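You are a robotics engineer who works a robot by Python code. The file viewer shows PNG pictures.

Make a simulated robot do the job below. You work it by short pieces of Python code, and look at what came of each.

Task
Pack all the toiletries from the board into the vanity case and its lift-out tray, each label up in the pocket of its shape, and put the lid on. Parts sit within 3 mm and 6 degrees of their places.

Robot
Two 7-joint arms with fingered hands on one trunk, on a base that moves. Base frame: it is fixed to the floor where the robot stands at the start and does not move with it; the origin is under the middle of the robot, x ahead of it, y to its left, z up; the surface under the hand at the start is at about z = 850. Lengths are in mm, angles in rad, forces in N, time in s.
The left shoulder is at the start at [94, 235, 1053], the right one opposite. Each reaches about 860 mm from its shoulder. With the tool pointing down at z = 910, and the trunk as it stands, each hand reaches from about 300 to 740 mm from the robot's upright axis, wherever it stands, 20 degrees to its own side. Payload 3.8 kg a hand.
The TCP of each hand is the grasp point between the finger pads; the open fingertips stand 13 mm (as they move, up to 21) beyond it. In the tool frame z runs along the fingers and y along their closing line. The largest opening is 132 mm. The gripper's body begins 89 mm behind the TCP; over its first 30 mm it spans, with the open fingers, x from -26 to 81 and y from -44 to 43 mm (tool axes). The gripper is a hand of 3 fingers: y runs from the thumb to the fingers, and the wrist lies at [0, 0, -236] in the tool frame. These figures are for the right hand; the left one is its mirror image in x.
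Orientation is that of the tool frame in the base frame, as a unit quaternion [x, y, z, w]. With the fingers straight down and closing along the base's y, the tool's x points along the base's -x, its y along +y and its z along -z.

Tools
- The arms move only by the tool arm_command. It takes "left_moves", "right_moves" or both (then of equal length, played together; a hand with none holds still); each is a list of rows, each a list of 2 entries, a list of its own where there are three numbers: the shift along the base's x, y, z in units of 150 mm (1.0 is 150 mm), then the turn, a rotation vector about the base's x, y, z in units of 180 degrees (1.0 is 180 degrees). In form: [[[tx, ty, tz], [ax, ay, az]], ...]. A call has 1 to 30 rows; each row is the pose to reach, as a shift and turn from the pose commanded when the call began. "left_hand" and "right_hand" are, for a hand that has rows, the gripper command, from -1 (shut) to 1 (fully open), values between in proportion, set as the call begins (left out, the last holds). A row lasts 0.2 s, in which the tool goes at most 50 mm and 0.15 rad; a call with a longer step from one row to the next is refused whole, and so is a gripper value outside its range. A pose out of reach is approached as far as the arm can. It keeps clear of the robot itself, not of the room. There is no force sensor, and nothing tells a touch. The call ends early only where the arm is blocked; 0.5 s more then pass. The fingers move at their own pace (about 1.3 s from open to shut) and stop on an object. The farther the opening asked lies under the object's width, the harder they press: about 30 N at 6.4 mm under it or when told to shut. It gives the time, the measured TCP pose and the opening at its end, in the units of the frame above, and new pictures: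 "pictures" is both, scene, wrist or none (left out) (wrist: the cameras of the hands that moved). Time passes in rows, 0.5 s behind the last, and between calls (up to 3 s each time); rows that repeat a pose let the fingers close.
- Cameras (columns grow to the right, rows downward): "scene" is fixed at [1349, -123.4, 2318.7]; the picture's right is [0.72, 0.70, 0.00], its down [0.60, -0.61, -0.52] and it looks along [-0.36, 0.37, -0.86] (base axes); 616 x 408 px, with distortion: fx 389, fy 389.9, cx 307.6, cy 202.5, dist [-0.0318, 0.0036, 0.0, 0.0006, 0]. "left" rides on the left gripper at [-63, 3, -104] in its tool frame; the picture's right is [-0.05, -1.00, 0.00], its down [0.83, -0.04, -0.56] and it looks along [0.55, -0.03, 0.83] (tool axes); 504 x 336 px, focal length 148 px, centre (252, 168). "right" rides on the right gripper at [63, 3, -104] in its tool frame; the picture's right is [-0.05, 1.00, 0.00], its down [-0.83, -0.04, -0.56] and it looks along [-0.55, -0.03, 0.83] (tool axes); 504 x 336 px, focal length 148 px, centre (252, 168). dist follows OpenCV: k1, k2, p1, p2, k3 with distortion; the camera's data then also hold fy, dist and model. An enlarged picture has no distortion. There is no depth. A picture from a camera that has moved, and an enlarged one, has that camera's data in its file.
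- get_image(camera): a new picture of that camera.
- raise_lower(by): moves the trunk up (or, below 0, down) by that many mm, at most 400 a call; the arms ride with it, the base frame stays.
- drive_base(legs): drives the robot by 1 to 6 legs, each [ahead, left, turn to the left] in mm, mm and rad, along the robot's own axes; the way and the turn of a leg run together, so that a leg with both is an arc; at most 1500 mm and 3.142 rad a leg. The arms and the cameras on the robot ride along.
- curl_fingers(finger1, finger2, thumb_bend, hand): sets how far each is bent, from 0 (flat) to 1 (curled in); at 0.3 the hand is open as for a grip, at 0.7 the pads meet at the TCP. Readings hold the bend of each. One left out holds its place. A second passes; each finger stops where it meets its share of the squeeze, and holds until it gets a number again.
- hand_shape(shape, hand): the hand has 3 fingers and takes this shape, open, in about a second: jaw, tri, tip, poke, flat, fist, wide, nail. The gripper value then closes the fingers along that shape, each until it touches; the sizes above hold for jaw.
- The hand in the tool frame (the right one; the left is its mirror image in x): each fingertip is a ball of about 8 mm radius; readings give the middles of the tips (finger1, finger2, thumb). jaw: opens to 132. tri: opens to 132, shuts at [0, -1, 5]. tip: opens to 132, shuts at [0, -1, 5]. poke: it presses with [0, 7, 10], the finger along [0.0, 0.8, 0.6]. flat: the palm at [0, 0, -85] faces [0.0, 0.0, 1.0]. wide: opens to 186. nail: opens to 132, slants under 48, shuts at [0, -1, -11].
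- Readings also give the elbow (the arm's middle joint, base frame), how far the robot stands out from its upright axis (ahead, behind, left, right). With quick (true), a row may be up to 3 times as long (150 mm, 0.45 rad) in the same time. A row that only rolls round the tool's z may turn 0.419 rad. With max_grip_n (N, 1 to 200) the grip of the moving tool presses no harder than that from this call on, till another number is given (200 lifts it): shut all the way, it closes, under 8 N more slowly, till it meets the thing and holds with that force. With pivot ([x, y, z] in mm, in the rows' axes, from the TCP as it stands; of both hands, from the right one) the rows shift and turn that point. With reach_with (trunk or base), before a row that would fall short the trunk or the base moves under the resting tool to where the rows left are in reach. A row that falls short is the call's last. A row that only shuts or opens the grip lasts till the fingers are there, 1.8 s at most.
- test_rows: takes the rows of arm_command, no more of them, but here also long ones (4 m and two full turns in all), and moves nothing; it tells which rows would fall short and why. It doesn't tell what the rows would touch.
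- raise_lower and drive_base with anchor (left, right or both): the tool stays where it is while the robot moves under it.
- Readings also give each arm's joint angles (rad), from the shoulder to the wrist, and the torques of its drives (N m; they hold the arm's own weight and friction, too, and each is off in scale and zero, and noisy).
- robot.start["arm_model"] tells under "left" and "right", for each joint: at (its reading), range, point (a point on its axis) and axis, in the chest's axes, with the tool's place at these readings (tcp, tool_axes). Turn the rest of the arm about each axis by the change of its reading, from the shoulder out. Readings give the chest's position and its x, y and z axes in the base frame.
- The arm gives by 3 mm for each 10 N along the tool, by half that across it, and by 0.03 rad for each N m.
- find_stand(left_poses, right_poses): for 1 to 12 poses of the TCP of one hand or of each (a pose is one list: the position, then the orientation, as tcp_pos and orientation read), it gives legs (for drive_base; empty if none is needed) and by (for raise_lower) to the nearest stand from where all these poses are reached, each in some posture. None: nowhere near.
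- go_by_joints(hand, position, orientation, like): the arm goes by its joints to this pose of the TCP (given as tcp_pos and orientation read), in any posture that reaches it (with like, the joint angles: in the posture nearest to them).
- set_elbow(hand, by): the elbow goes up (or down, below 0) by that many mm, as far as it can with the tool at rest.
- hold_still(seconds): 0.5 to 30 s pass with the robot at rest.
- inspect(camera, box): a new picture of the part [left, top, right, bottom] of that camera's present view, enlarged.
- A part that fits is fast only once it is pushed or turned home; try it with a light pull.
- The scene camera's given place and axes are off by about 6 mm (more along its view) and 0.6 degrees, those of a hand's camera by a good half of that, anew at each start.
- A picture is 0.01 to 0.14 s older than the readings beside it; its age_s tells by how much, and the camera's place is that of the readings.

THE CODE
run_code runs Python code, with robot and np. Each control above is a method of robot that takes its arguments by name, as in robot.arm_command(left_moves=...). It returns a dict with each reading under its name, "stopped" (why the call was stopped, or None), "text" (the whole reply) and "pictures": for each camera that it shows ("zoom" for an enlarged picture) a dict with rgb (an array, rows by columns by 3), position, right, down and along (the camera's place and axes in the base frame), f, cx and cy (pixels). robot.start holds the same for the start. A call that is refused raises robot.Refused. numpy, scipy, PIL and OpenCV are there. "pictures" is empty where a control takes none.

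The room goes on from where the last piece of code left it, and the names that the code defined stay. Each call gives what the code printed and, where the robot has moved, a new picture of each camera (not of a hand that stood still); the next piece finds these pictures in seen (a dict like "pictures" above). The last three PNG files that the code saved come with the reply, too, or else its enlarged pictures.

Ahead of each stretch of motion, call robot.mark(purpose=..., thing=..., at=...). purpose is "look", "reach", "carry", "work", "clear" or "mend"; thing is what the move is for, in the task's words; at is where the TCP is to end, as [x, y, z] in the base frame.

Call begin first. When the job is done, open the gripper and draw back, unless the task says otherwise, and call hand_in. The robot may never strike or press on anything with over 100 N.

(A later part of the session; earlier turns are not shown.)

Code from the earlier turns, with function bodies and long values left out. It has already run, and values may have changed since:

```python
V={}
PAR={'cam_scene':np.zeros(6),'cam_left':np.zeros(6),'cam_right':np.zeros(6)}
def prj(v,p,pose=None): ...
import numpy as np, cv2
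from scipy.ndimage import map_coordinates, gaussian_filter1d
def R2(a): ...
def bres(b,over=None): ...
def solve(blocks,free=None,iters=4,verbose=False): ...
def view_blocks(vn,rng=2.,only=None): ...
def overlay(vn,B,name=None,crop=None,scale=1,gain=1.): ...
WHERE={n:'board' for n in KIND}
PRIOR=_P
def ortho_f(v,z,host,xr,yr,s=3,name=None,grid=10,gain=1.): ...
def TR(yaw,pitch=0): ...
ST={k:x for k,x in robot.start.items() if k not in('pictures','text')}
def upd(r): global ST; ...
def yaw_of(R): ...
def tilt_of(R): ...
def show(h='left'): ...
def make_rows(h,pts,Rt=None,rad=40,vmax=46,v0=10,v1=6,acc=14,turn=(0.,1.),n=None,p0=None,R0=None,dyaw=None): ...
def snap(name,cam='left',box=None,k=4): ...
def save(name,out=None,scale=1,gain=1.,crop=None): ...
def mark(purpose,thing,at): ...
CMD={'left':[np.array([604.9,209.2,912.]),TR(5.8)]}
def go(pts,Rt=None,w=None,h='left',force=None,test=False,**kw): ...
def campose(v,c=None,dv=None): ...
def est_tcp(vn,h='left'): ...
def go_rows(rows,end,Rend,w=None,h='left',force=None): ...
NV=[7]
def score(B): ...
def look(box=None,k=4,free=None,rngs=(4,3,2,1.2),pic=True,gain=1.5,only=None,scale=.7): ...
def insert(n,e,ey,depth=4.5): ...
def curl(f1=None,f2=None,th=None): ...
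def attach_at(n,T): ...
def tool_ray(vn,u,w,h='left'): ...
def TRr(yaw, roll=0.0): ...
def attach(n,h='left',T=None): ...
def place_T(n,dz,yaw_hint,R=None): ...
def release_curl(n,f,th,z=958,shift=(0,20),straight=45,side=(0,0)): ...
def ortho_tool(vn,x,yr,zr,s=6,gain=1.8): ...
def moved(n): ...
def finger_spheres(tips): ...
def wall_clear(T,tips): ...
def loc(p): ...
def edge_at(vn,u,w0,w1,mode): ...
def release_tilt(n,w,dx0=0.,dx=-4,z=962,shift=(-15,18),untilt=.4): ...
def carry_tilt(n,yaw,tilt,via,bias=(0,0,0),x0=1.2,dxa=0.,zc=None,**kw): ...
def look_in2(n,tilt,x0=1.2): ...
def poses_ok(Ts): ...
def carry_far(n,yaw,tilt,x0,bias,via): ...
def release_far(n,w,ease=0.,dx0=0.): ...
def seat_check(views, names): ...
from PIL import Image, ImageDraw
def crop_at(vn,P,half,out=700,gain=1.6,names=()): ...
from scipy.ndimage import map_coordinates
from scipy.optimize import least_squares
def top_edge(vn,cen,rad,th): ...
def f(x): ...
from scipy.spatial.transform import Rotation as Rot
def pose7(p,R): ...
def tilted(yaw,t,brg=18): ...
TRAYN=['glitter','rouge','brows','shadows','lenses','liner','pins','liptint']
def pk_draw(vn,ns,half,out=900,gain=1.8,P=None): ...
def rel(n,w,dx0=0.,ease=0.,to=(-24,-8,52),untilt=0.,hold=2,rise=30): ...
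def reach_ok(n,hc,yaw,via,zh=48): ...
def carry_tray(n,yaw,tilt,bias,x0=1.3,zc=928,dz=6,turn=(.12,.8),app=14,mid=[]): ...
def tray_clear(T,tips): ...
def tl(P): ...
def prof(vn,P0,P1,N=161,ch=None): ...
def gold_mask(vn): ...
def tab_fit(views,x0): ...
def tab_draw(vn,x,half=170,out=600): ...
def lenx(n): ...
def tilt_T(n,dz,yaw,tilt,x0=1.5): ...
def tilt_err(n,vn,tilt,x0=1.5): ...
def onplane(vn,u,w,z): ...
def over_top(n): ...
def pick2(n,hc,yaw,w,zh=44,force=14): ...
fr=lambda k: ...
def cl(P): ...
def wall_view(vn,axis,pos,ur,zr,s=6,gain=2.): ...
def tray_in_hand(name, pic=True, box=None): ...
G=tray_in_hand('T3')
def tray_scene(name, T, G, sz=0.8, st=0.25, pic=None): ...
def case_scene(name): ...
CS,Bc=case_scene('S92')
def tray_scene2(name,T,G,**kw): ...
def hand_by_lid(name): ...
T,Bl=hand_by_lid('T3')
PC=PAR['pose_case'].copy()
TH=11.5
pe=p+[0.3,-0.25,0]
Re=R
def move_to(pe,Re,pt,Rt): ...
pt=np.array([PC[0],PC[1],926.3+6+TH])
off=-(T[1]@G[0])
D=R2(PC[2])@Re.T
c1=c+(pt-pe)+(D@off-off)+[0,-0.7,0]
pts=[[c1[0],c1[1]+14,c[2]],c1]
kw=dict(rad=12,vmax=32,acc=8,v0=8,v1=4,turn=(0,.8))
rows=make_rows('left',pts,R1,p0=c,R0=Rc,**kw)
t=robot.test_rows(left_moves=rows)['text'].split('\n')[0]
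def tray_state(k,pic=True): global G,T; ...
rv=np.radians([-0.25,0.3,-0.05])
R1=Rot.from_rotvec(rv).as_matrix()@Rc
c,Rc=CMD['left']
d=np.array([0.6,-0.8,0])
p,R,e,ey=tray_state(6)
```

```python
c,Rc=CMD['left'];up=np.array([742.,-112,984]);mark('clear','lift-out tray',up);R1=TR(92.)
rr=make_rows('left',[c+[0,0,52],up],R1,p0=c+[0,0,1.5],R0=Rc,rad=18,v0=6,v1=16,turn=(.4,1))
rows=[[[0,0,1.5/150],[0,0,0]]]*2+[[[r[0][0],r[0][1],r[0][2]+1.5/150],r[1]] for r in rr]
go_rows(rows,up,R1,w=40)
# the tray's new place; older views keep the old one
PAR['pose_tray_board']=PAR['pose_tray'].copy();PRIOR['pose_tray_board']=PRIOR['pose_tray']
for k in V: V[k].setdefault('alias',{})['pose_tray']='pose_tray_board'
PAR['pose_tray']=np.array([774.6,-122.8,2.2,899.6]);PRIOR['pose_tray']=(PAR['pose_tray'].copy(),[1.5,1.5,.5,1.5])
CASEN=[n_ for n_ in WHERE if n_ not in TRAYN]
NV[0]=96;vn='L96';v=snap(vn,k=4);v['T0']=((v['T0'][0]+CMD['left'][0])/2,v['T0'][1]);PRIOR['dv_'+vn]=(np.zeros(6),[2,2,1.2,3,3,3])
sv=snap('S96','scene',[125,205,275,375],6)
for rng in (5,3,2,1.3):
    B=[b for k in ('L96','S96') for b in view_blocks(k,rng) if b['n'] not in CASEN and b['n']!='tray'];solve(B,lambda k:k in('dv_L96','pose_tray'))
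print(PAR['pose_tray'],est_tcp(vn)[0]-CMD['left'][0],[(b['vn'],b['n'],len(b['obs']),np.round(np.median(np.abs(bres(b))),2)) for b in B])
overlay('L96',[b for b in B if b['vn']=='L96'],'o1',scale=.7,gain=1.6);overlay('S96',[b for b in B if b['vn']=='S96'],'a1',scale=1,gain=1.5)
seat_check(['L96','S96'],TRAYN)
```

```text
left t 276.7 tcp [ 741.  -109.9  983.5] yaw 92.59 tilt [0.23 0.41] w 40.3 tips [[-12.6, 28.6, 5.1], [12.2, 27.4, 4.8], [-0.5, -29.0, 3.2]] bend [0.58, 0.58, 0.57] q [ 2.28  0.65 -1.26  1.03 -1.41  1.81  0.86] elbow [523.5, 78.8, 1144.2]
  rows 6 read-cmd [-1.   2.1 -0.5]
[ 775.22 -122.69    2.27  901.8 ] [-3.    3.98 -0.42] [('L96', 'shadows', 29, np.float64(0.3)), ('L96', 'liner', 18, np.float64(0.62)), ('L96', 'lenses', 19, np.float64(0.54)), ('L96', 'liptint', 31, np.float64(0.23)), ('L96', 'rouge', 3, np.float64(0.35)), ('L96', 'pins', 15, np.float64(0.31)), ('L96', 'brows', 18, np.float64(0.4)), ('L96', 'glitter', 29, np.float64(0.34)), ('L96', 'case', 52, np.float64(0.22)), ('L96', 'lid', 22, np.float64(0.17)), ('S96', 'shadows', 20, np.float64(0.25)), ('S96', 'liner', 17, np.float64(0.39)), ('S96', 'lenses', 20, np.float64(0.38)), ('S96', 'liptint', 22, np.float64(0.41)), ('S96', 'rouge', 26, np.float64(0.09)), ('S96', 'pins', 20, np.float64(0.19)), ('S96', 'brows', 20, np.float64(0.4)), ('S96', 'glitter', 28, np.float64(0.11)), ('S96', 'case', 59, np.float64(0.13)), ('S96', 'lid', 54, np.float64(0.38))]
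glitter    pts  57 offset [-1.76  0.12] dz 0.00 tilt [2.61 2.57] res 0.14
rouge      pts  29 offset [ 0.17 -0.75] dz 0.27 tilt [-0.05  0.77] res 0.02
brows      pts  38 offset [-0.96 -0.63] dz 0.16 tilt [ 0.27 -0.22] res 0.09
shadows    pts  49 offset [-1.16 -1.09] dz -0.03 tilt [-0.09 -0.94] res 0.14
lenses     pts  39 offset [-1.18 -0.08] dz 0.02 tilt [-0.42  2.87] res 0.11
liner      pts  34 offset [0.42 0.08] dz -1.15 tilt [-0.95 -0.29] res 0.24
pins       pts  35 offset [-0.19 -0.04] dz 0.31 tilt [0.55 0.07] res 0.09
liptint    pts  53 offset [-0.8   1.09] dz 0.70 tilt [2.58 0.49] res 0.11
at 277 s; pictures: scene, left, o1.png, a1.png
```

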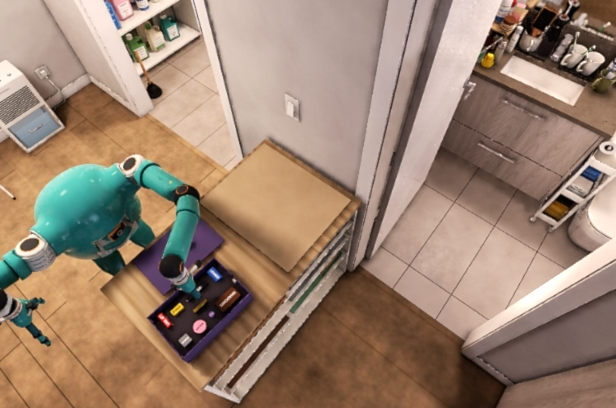

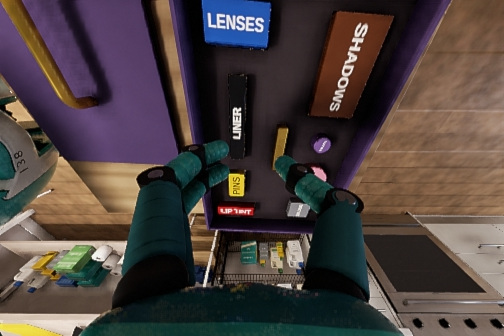

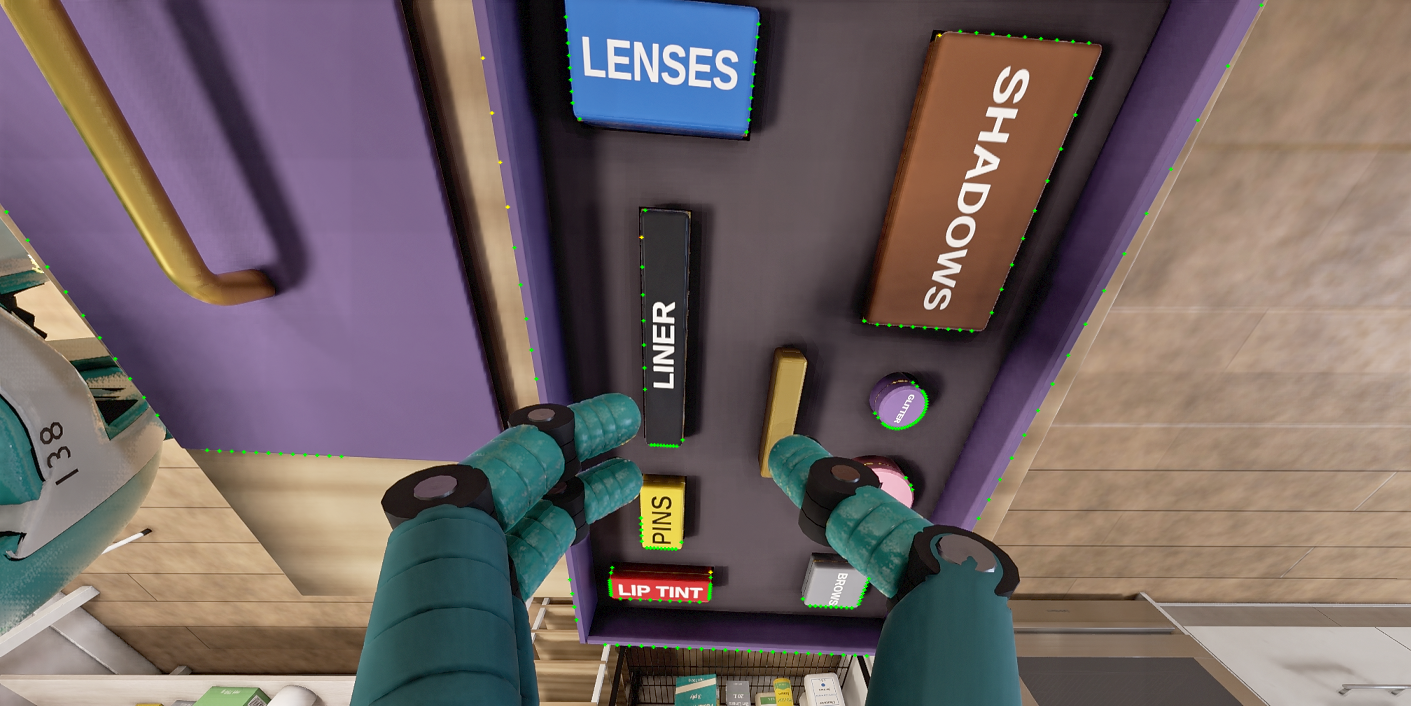

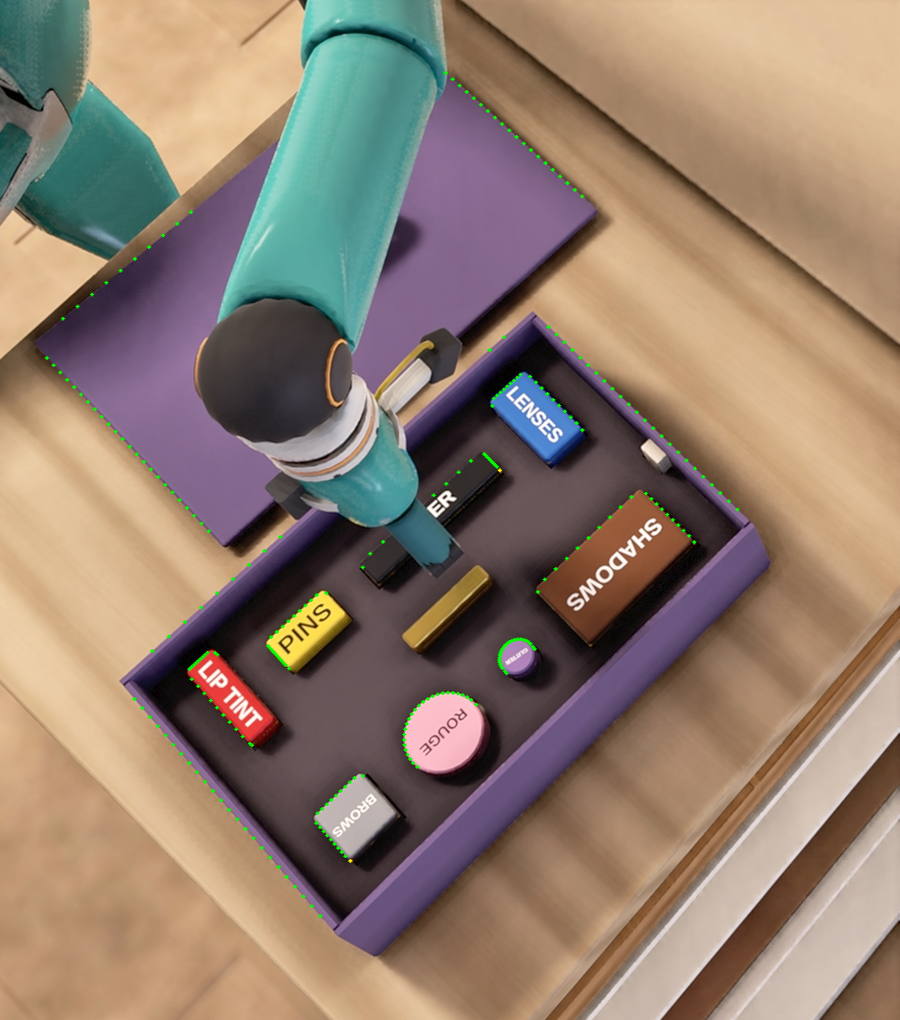

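```python
def ll(P):
    h=PAR['pose_lid'];return np.asarray(P,float)@R2(h[2]).T+[h[0],h[1],h[3]]
def bar_fit(views,x0):
    x=np.array(x0,float)  # x offset, height of the axis over the lid's top, radius
    def sil(x,o,ys,sg):
        C_=ll(np.c_[0*ys+x[0],ys,0*ys+x[1]]);ax=R2(PAR['pose_lid'][2])[:,1];d=C_-o;d-=np.outer(d@ax,ax);D_=np.linalg.norm(d,axis=1,keepdims=True);d/=D_;nn=np.cross(d,ax)*sg
        return C_+x[2]*(nn*np.sqrt(1-(x[2]/D_)**2)-d*x[2]/D_),C_
    ys=np.linspace(-35,35,15)
    for rng in (14,7,4,3):
        obs=[]
        for vn in views:
            v=V[vn];pose=campose(v);gm,tm=gold_mask(vn)
            for sg in (1,-1):
                P_,C_=sil(x,pose[0],ys,sg);q=prj(v,P_,pose);t=q[-1]-q[0];nn=np.array([t[1],-t[0]])/np.linalg.norm(t)
                if nn@(q[0]-prj(v,C_,pose)[0])<0: nn=-nn
                for y,p_ in zip(ys,q):
                    s=np.arange(-rng,rng+.01,.25);u=p_+s[:,None]*nn
                    if u.min()<1 or u[:,0].max()>gm.shape[1]-2 or u[:,1].max()>gm.shape[0]-2: continue
                    pr=map_coordinates(gm,[u[:,1],u[:,0]],order=1)
                    if pr.max()<.12 or pr[-1]>-.05: continue
                    k=np.where(pr>(pr.max()*.4+pr[-1]*.6))[0][-1];obs.append((v,pose,sg,y,u[k],nn))
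        f=lambda x:np.array([(prj(v,sil(x,pose[0],np.array([y]),sg)[0],pose)[0]-u)@nn for v,pose,sg,y,u,nn in obs])
        s=least_squares(f,x,loss='soft_l1');x=s.x;print(len(obs),x,np.median(np.abs(s.fun)))
    return x
BAR=bar_fit(['L96','S95','T3w'],[0,32,6])
Image.fromarray(np.vstack([ortho_f(V[k],PAR['pose_lid'][3]+BAR[1],'lid',(-25,25),(-80,80),s=6,gain=1.4) for k in ('S95','T3w')])).save('a1.png')
print(PAR['pose_lid'],PAR['dim_lid'])
# side of the lid, far edge, from the scene and the hand
def lid_side(vn,axis,pos,ur,zr,s=10):
    v=V[vn];us=np.arange(ur[0],ur[1],1/s);zs=np.arange(zr[1],zr[0],-1/s);U,Zz=np.meshgrid(us,zs)
    L=np.stack([U,0*U+pos,Zz],-1) if axis=='y' else np.stack([0*U+pos,U,Zz],-1);uv=prj(v,ll(L)).astype(np.float32)
    im=cv2.remap(v['rgb'],uv[...,0],uv[...,1],cv2.INTER_CUBIC);im=(255*(im/255.)**(1/2.6)).astype(np.uint8)
    for g in range(int(zr[0]),int(zr[1])+1,2): r_=int((zr[1]-g)*s);cv2.line(im,(0,r_),(10,r_),(0,255,255),1);cv2.putText(im,str(g),(12,r_+4),0,.4,(0,255,255),1)
    return im
Image.fromarray(np.vstack([lid_side('L96','x',104.1,(-40,40),(-20,6)),lid_side('S95','x',104.1,(-170,-90),(-20,6)),lid_side('L82','y',158.8,(20,100),(-20,6))])).save('a2.png')
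```

```text
89 [-0.83 30.39  6.51] 0.2368875761379408
89 [-0.82 30.38  6.53] 0.23575825468997597
89 [-0.87 30.33  6.54] 0.22605391166925978
89 [-0.87 30.31  6.55] 0.2419534808358368
[507.19 -46.03   2.79 857.58] [208.26 317.6 ]
at 277 s; pictures: a1.png, a2.png
```

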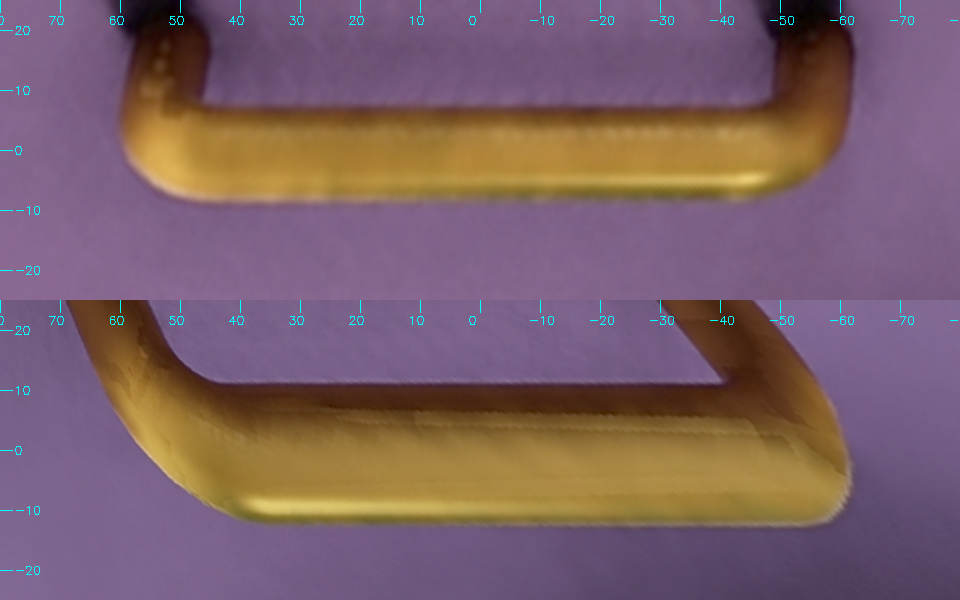

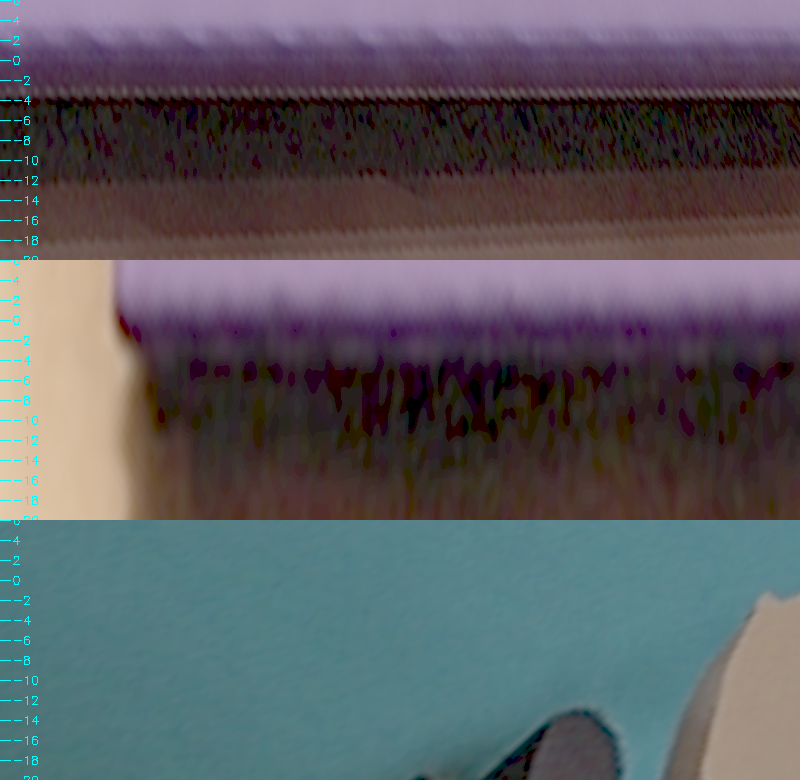

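```python
hl=PAR['pose_lid'].copy();R=TR(hl[2]+90-0.4);pb=ll([BAR[0],0,BAR[1]]);p=pb+[0,0,5.0]+[1.0,-3.4,0.3]
c,Rc=CMD['left'];pts=[[p[0]+45,p[1]-10,972],[p[0],p[1],945],p];kw=dict(rad=[50,26],turn=(0,.6),v0=16)
rows=make_rows('left',pts,R,p0=c,R0=Rc,**kw);t=robot.test_rows(left_moves=rows)['text'].split('\n')[0];print(t);assert 'every row' in t
mark('reach','lid',p);go(pts,R,w=42,**kw)
def lid_view(name,T0=None,prior=(2.5,2.5,1.5,3,3,3),pic=True,rngs=(8,5,3,1.5)):
    v=snap(name,k=4);v['Treal']=v['T0'];v['T0']=T0 or ((v['T0'][0]+CMD['left'][0])/2,v['T0'][1]);PRIOR['dv_'+name]=(np.zeros(6),list(prior))
    for rng in rngs:
        B=[b for b in view_blocks(name,rng) if b['n']=='lid' or (T0 is None and b['n']=='case')];solve(B,lambda k:k=='dv_'+name)
    if pic: overlay(name,B,'o1',scale=.7,gain=1.5)
    T=est_tcp(name);print(name,[(b['n'],len(b['obs']),np.round(np.median(np.abs(bres(b))),2)) for b in B],'true-cmd',T[0]-CMD['left'][0],'bar in tool',T[1].T@(pb-T[0]),'rot',np.degrees(Rot.from_matrix(TR(90)@T[1].T@R2(hl[2])).as_rotvec()));return T
TL=lid_view('D0')
```

```text
every row is in reach
left t 279.1 tcp [505.8 -46.7 891.9] yaw 92.43 tilt [0.4  0.41] w 41.8 tips [[-11.8, 29.7, 5.2], [12.2, 29.4, 4.9], [0.0, -30.4, 3.8]] bend [0.58, 0.57, 0.57] q [ 2.05  1.19 -1.2   2.29 -1.32  1.59  1.52] elbow [452.7, 244.7, 1117.5]
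  rows 10 read-cmd [-1.52  2.77 -1.3 ]
D0 [('lid', 47, np.float64(0.15))] true-cmd [-1.23  4.52 -0.2 ] bar in tool [ 1.17 -0.21  5.09] rot [-0.45 -0.43  0.19]
at 279 s; pictures: scene, left, o1.png
```

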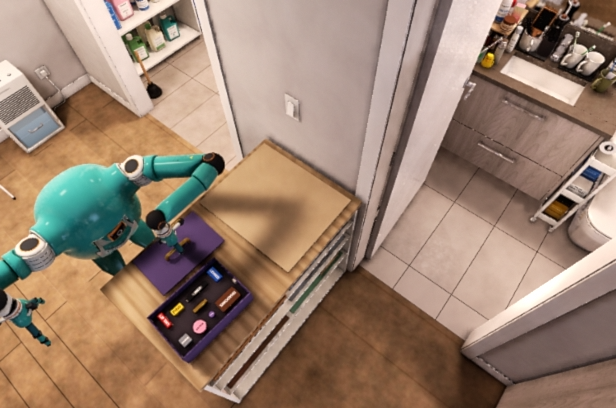

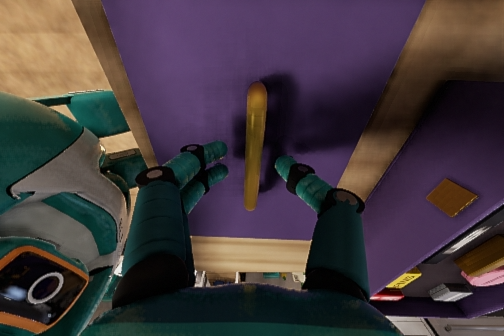

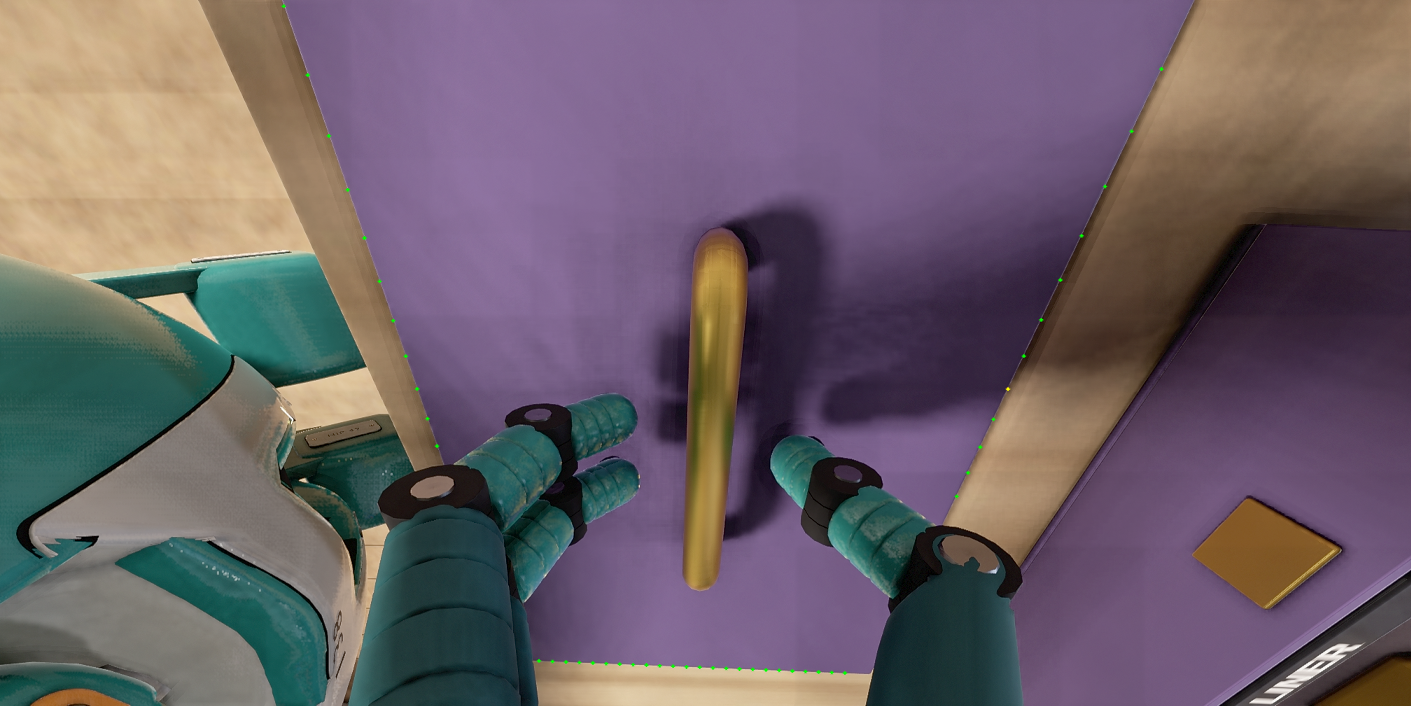

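```python
r=upd(robot.arm_command(left_moves=[[[0,0,0],[0,0,0]]]*3,left_hand=-1,max_grip_n=30));show('left')
TL1=lid_view('D1',pic=False)
c,Rc=CMD['left'];mark('carry','lid',[774.2,-123,965.5])
go_rows([[[0,0,z/150],[0,0,0]] for z in (2,5,9,13)],c+[0,0,13],Rc)
TL2=lid_view('D2',T0=TL1,prior=(1.5,1.5,3,40,40,30),rngs=(14,8,5,3,1.5))
```

```text
left t 281.3 tcp [505.4 -46.1 890.7] yaw 92.43 tilt [0.31 0.49] w 9.5 tips [[-11.2, 8.9, 4.8], [11.8, 10.3, 4.9], [-0.7, -14.0, 3.7]] bend [0.69, 0.69, 0.66] q [ 2.05  1.19 -1.2   2.29 -1.32  1.59  1.52] elbow [455.8, 245.6, 1115.7]
D1 [('lid', 44, np.float64(0.29))] true-cmd [-1.58  4.76 -1.89] bar in tool [ 1.41 -0.55  3.39] rot [-0.42 -0.55  0.21]
left t 282.6 tcp [507.5 -46.1 905.3] yaw 92.59 tilt [0.31 0.49] w 9.5 tips [[-11.2, 8.9, 4.8], [11.8, 10.3, 4.9], [-0.7, -14.0, 3.7]] bend [0.69, 0.69, 0.66] q [ 2.07  1.19 -1.18  2.27 -1.29  1.61  1.52] elbow [450.0, 241.5, 1124.4]
  rows 4 read-cmd [ 0.18  3.37 -0.9 ]
D2 [('lid', 45, np.float64(0.12))] true-cmd [ -1.26   5.27 -14.86] bar in tool [ 1.86 -0.27  3.44] rot [ 0.23 -1.45  0.3 ]
at 283 s; pictures: scene, left, o1.png
```

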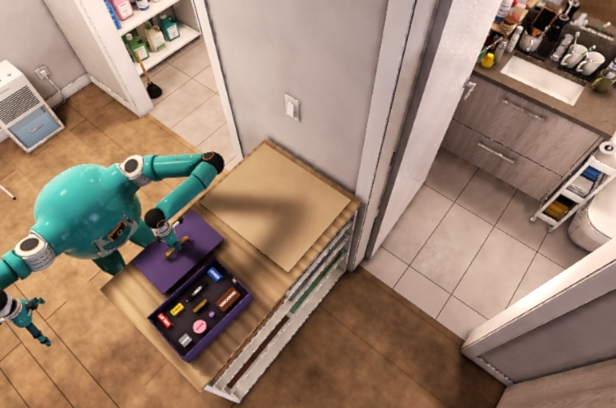

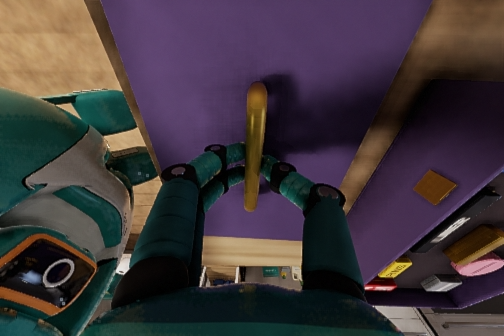

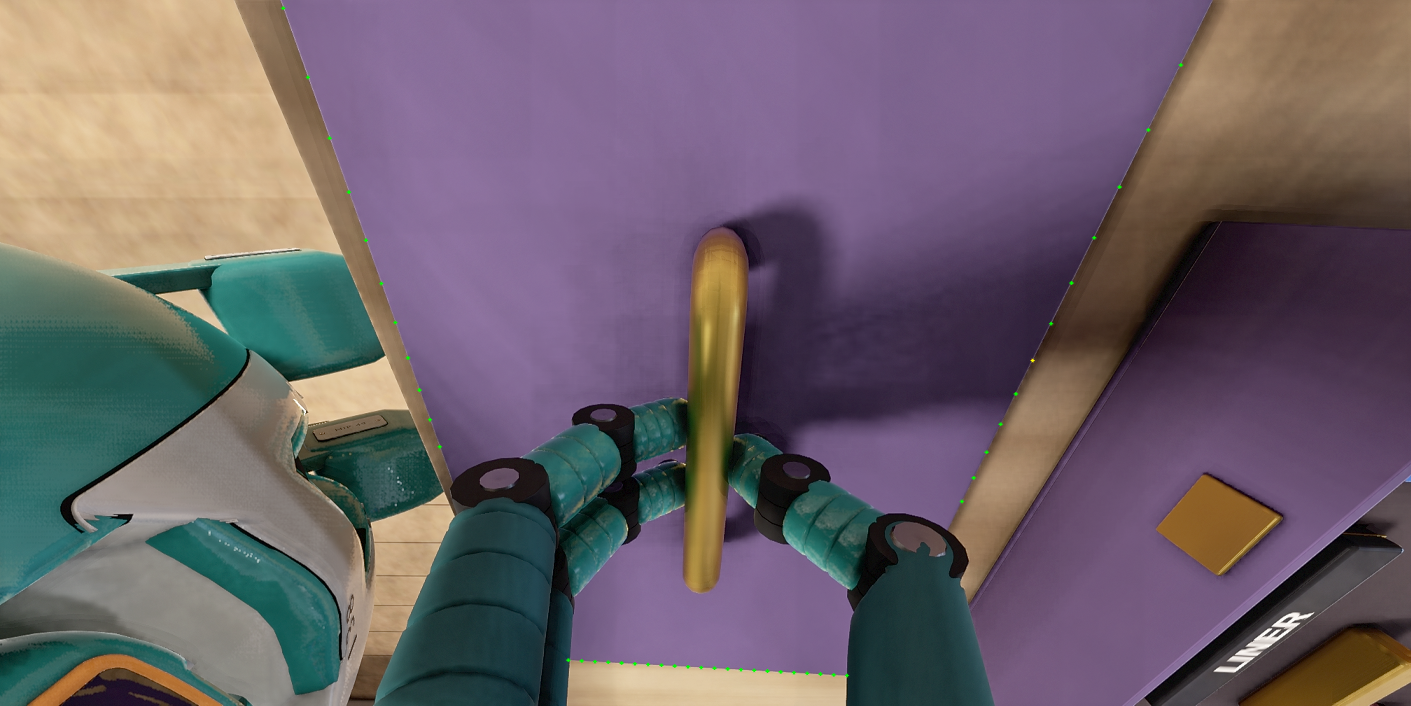

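```python
pl0=np.array([hl[0],hl[1],hl[3]]);Rl0=R2(hl[2])
def lidG(T): return (T[1].T@(pl0-T[0]),T[1].T@Rl0)
GL=lidG(TL2);print(GL[0])
Rt=R2(PC[2])@GL[1].T;ptop=np.array([PC[0],PC[1],926.3+8.1+6]);pt=ptop-Rt@GL[0]
OFF=Rot.from_rotvec(np.radians([.33,.3,.45])).as_matrix();R1=OFF.T@Rt;c1=pt-[-1.6,4.3,-0.5];print(c1,yaw_of(R1),tilt_of(R1))
c,Rc=CMD['left'];pts=[[c[0]+8,c[1]-2,986],[c1[0]-10,c1[1]+3,986],c1];kw=dict(rad=[28,10],vmax=36,acc=9,v0=8,v1=4,turn=(.1,.8))
rows=make_rows('left',pts,R1,p0=c,R0=Rc,**kw);t=robot.test_rows(left_moves=rows)['text'].split('\n')[0];print(t);assert 'every row' in t
print(np.round(c+np.array([r_[0] for r_ in rows])*150))
```

```text
[ 1.73 -1.91 33.72]
[ 775.57 -125.46  974.65] 91.34580057786914 [-0.6   1.15]
every row is in reach
[[ 509.  -50.  918.]
 [ 511.  -50.  939.]
 [ 514.  -51.  967.]
 [ 540.  -58.  986.]
 [ 573.  -68.  986.]
 [ 606.  -77.  986.]
 [ 640.  -87.  986.]
 [ 673.  -96.  986.]
 [ 703. -105.  986.]
 [ 727. -112.  986.]
 [ 748. -117.  986.]
 [ 763. -122.  985.]
 [ 772. -124.  979.]
 [ 776. -125.  975.]]
at 283 s; pictures: scene
```

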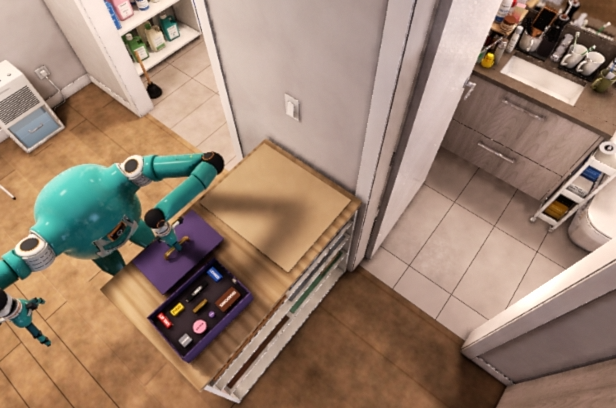

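```python
mark('carry','lid',c1-[0,0,10.5]);go(pts,R1,**kw)
def lid_scene(name,T,GL,pic='a1',sz=.04):
    v=V[name];campose(v);u={k:x for k,x in v.items() if k!='B'};u['name']=name+'v';u['st']=V['D1']['st'];u['cmd']=V['D1']['cmd'];V[name+'v']=u
    PAR['dv_'+name+'v']=np.zeros(6);PRIOR['dv_'+name+'v']=(np.zeros(6),1e-3)
    p0=T[0]+T[1]@GL[0];R0=T[1]@GL[1];d=PAR['dim_lid'];g=cv2.GaussianBlur(v['rgb'].astype(np.float32),(0,0),.6)
    pose=campose(v);t=np.linspace(-.94,.94,48);o=np.ones(48)
    E_={'near':(np.c_[-o*d[0]/2,t*d[1]/2,0*t],[-1,0,0]),'far':(np.c_[o*d[0]/2,t*d[1]/2,0*t],[1,0,0]),'left':(np.c_[t*d[0]/2,o*d[1]/2,0*t],[0,1,0]),'right':(np.c_[t*d[0]/2,-o*d[1]/2,0*t],[0,-1,0])}
    out={};s=np.arange(-9,9.01,.1)
    for k,(L,nn) in E_.items():
        Pw=(L[:,None,:]+s[None,:,None]*np.array(nn))@R0.T+p0;q=prj(v,Pw,pose)
        out[k]=np.stack([map_coordinates(g[...,ch],[q[...,1],q[...,0]],order=1) for ch in range(3)],-1)
    del V[name+'v'];return out,s,p0,R0
def lid_state(k):
    global GL,T
    TLk=lid_view('D%d'%k,T0=TL1,prior=(1.5,1.5,3,40,40,30),rngs=(14,8,5,3,1.5));GL=lidG(TLk);v=V['D%d'%k]
    T=((v['Treal'][0]+CMD['left'][0])/2+[-1.7,3.0,-.2],v['Treal'][1]);snap('SD%d'%k,'scene',[138,248,262,372],6)
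    p0=T[0]+T[1]@GL[0];R0=T[1]@GL[1];print('  lid by the hand',p0,'yaw %.2f'%np.degrees(np.arctan2(R0[1,0],R0[0,0])),'tilt',np.degrees(R0[:2,2]))
    save('SD%d'%k,'a1',scale=1.3,gain=1.6)
lid_state(3)
```

```text
left t 285.8 tcp [ 773.6 -123.6  972.7] yaw 92.11 tilt [-0.51  1.45] w 9.4 tips [[-11.8, 10.4, 3.9], [12.4, 9.0, 5.0], [-0.4, -12.7, 2.9]] bend [0.7, 0.69, 0.66] q [ 2.29  0.48 -1.27  0.68 -1.45  1.81  0.67] elbow [528.4, 25.2, 1137.7]
  rows 14 read-cmd [-1.97  1.86 -1.95]
D3 [('lid', 45, np.float64(0.35))] true-cmd [-269.67   81.54  -84.44] bar in tool [ 2.12 -0.42  2.34] rot [ 0.87 -2.24  0.51]
  lid by the hand [ 774.47 -123.41  940.71] yaw 2.60 tilt [-0.76 -0.51]
at 286 s; pictures: scene, left, o1.png, a1.png
```

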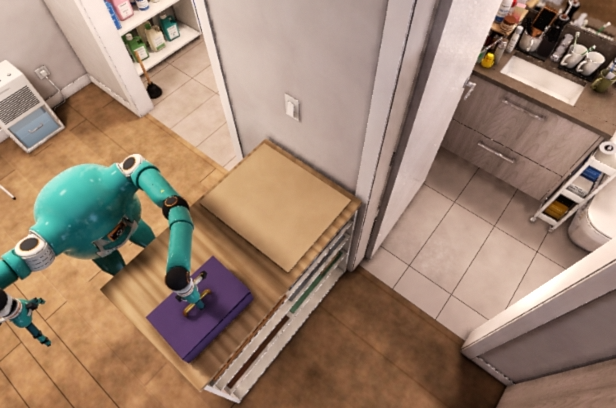

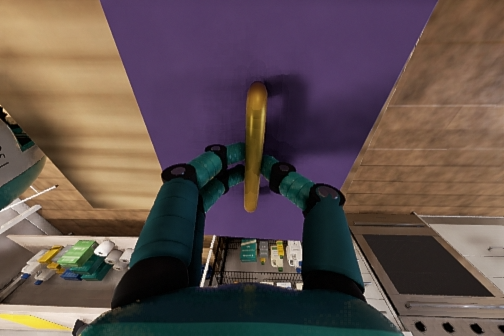

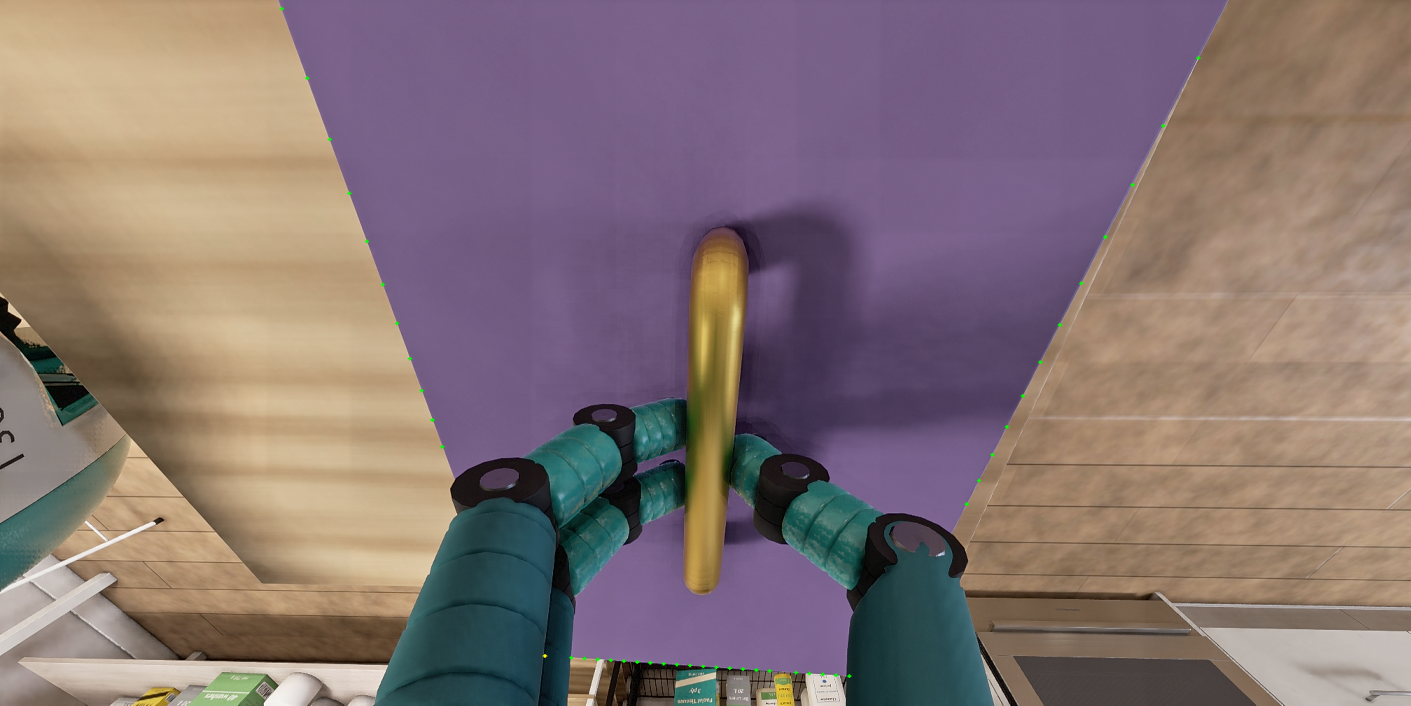

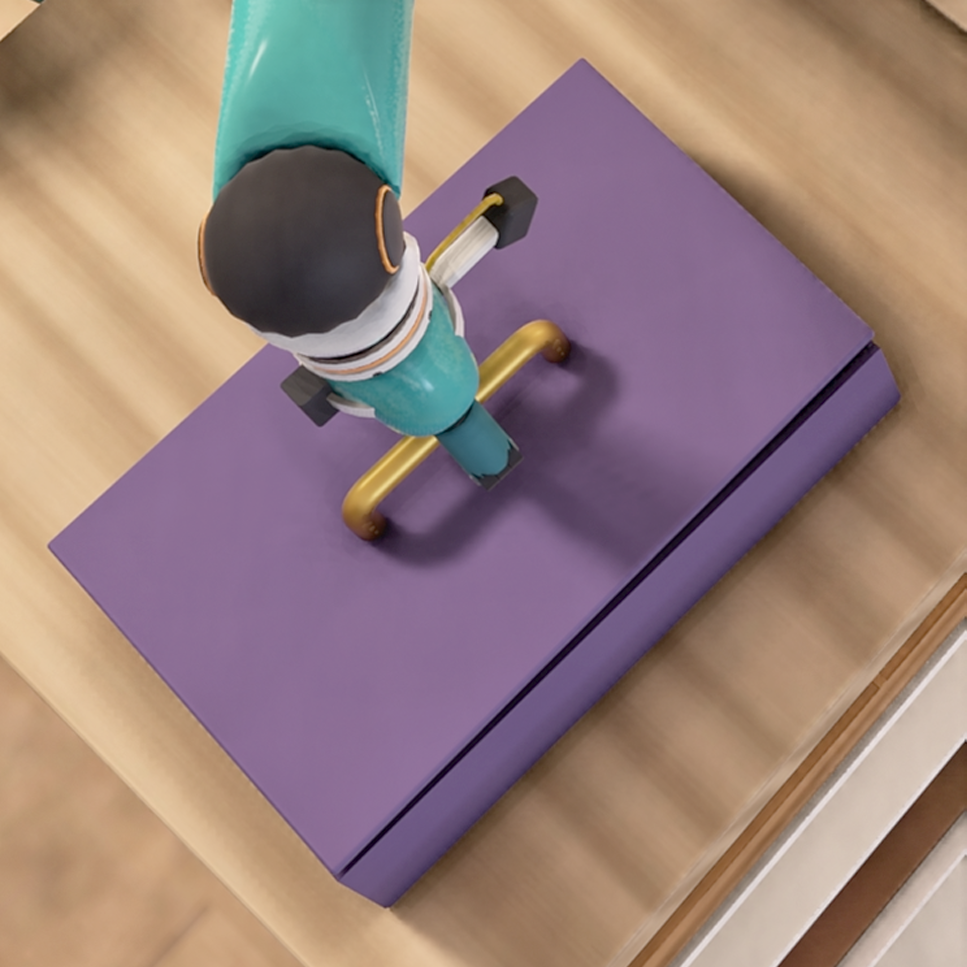

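```python
def rect_scene(name,p0,R0,d,sides=('near','left','right'),sz=.04,st=.1,pic=None):
    v=V[name];pose=campose(v);a=cv2.GaussianBlur(v['rgb'].astype(np.float32),(0,0),.5);pur=(a[...,2]-a[...,1])/(a[...,2]+a[...,1]+8);teal=(a[...,1]-a[...,0])/(a[...,1]+a[...,0]+8)
    t=np.linspace(-.94,.94,48);o=np.ones(48)
    E_={'near':(np.c_[-o*d[0]/2,t*d[1]/2,0*t],[-1,0,0]),'left':(np.c_[t*d[0]/2,o*d[1]/2,0*t],[0,1,0]),'right':(np.c_[t*d[0]/2,-o*d[1]/2,0*t],[0,-1,0])}
    x=np.zeros(6);P_=lambda x:(p0+x[:3],Rot.from_rotvec(np.radians(x[3:])).as_matrix()@R0)
    for it in range(3):
        p,R=P_(x);obs=[];s=np.arange(-5,5.01,.1)
        for k in sides:
            L,nn=E_[k];nn=np.array(nn,float)
            for l in L:
                q=prj(v,(l+s[:,None]*nn)@R.T+p,pose)
                if q.min()<1 or q[:,0].max()>a.shape[1]-2 or q[:,1].max()>a.shape[0]-2: continue
                pr=map_coordinates(pur,[q[:,1],q[:,0]],order=1);g=map_coordinates(a[...,1],[q[:,1],q[:,0]],order=1)
                if pr[:15].mean()<.1 or pr[-15:].mean()>-.06 or map_coordinates(teal,[q[:,1],q[:,0]],order=1).max()>.02: continue
                dg=gaussian_filter1d(g,2,order=1);i=np.argmax(dg);obs.append((k,l,nn,q[i]))
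        def f(x):
            p,R=P_(x);r=[]
            for k,l,nn,q in obs:
                tt=np.cross(nn,[0,0,1]);u=prj(v,np.array([l,l+tt,l+nn])@R.T+p,pose);e=u[1]-u[0];n2=np.array([e[1],-e[0]])/np.linalg.norm(e);r.append((q-u[0])@n2/((u[2]-u[0])@n2))
            return np.r_[np.array(r)*4,x/[9,9,sz,st,st,3]]
        so=least_squares(f,x,loss='soft_l1');x=so.x
    r=so.fun[:-6]/4;ks=np.array([o_[0] for o_ in obs]);p,R=P_(x)
    print('  %s'%name,p,'yaw %.2f'%np.degrees(np.arctan2(R[1,0],R[0,0])),{k:(int((ks==k).sum()),round(float(np.median(r[ks==k])),2)) for k in sides},'scatter %.2f'%np.median(np.abs(r)));return p,R
print('case rim');pc_,Rc_=rect_scene('S92',np.array([PC[0],PC[1],926.0]),R2(PC[2]),PAR['dim_case'][:2])
print('lid on table');rect_scene('S96',pl0,Rl0,PAR['dim_lid'])
print('lid now');p,R=rect_scene('SD3',T[0]+T[1]@GL[0],T[1]@GL[1],PAR['dim_lid'])
print((p-pc_)@Rc_,np.degrees(R[:2,2]))
```

```text
case rim
  S92 [ 776.33 -123.13  925.89] yaw 1.97 {'near': (48, -0.0), 'left': (48, -2.6), 'right': (48, -0.22)} scatter 0.14
lid on table
  S96 [514.82 -45.29 869.6 ] yaw 2.71 {'near': (30, 0.0), 'left': (37, 0.88), 'right': (48, 0.2)} scatter 0.28
lid now
  SD3 [ 774.88 -122.24  940.74] yaw 2.63 {'near': (36, -0.0), 'left': (48, 1.33), 'right': (48, 0.1)} scatter 0.09
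[-1.92  1.02 14.78] [-0.98 -0.59]
at 286 s; pictures: none, as the robot has not moved
```

```python
def edge_strip(name,p,R,d,s=8):
    v=V[name];pose=campose(v);rows=[];ss=np.arange(-8,8,1/s)
    for k,(a,b,nn) in {'near':([-d[0]/2,-d[1]/2],[-d[0]/2,d[1]/2],[-1,0,0]),'far':([d[0]/2,-d[1]/2],[d[0]/2,d[1]/2],[1,0,0]),'left':([-d[0]/2,d[1]/2],[d[0]/2,d[1]/2],[0,1,0]),'right':([-d[0]/2,-d[1]/2],[d[0]/2,-d[1]/2],[0,-1,0])}.items():
        t=np.linspace(-.03,1.03,440)[:,None];L=np.c_[np.array(a)*(1-t)+np.array(b)*t,0*t];Pw=(L[None]+ss[::-1,None,None]*np.array(nn))@R.T+p;uv=prj(v,Pw,pose).astype(np.float32)
        im=cv2.remap(v['rgb'],uv[...,0],uv[...,1],cv2.INTER_CUBIC);im=(255*(im/255.)**(1/1.5)).astype(np.uint8);im[len(ss)//2-1,::6]=(255,0,0);cv2.putText(im,name+' '+k,(4,12),0,.4,(0,255,255),1);rows.append(im)
    return np.vstack(rows)
Image.fromarray(np.hstack([edge_strip('S92',np.array([PC[0],PC[1],926.0]),R2(PC[2]),PAR['dim_case'][:2]),edge_strip('S96',pl0,Rl0,PAR['dim_lid']),edge_strip('SD3',T[0]+T[1]@GL[0],T[1]@GL[1],PAR['dim_lid'])])).save('a1.png')
```

```text
at 286 s; pictures: a1.png
```

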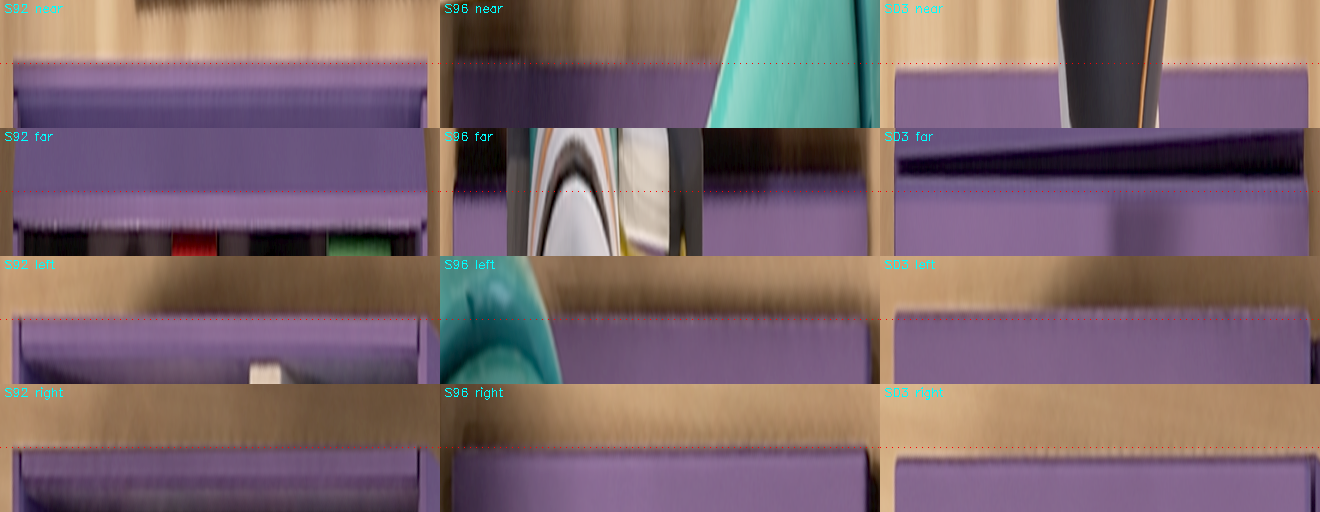

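```python
c,Rc=CMD['left'];rv=np.radians([-0.55,0.8,-0.5]);R1=Rot.from_rotvec(rv).as_matrix()@Rc
zs=(-1,-2.5,-4.5,-7,-9.5,-11.5);fs=(.7,1,1,1,1,1)
go_rows([[[0,0,z/150],list(rv*f_/np.pi)] for z,f_ in zip(zs,fs)],c+[0,0,-11.5],R1)
lid_state(4)
Image.fromarray(np.hstack([edge_strip('S92',np.array([PC[0],PC[1],926.0]),R2(PC[2]),PAR['dim_case'][:2]),edge_strip('SD4',np.array([PC[0],PC[1],929.9]),R2(PC[2]),PAR['dim_lid'])])).save('a2.png')
print(ST['left_joint torques'],V['D3']['st']['left_joint torques'])
```

```text
left t 287.3 tcp [ 774.8 -123.8  964.4] yaw 90.99 tilt [-1.07  2.18] w 9.5 tips [[-11.8, 10.4, 3.9], [12.4, 9.0, 5.0], [-0.4, -12.7, 2.9]] bend [0.7, 0.7, 0.66] q [ 2.27  0.48 -1.27  0.68 -1.45  1.8   0.64] elbow [529.2, 29.6, 1132.7]
  rows 6 read-cmd [-0.77  1.66  1.25]
D4 [('lid', 45, np.float64(0.34))] true-cmd [-269.56   81.58  -73.18] bar in tool [ 2.15 -0.3   2.11] rot [ 0.98 -2.13  0.65]
  lid by the hand [ 774.61 -123.37  930.9 ] yaw 1.62 tilt [0.04 0.03]
[18.88, 6.4, 3.65, -0.16, -0.29, 0.28, -0.04] [20.5, 7.02, 4.03, -0.29, -0.13, -0.05, -0.06]
at 287 s; pictures: scene, left, o1.png, a1.png, a2.png
```

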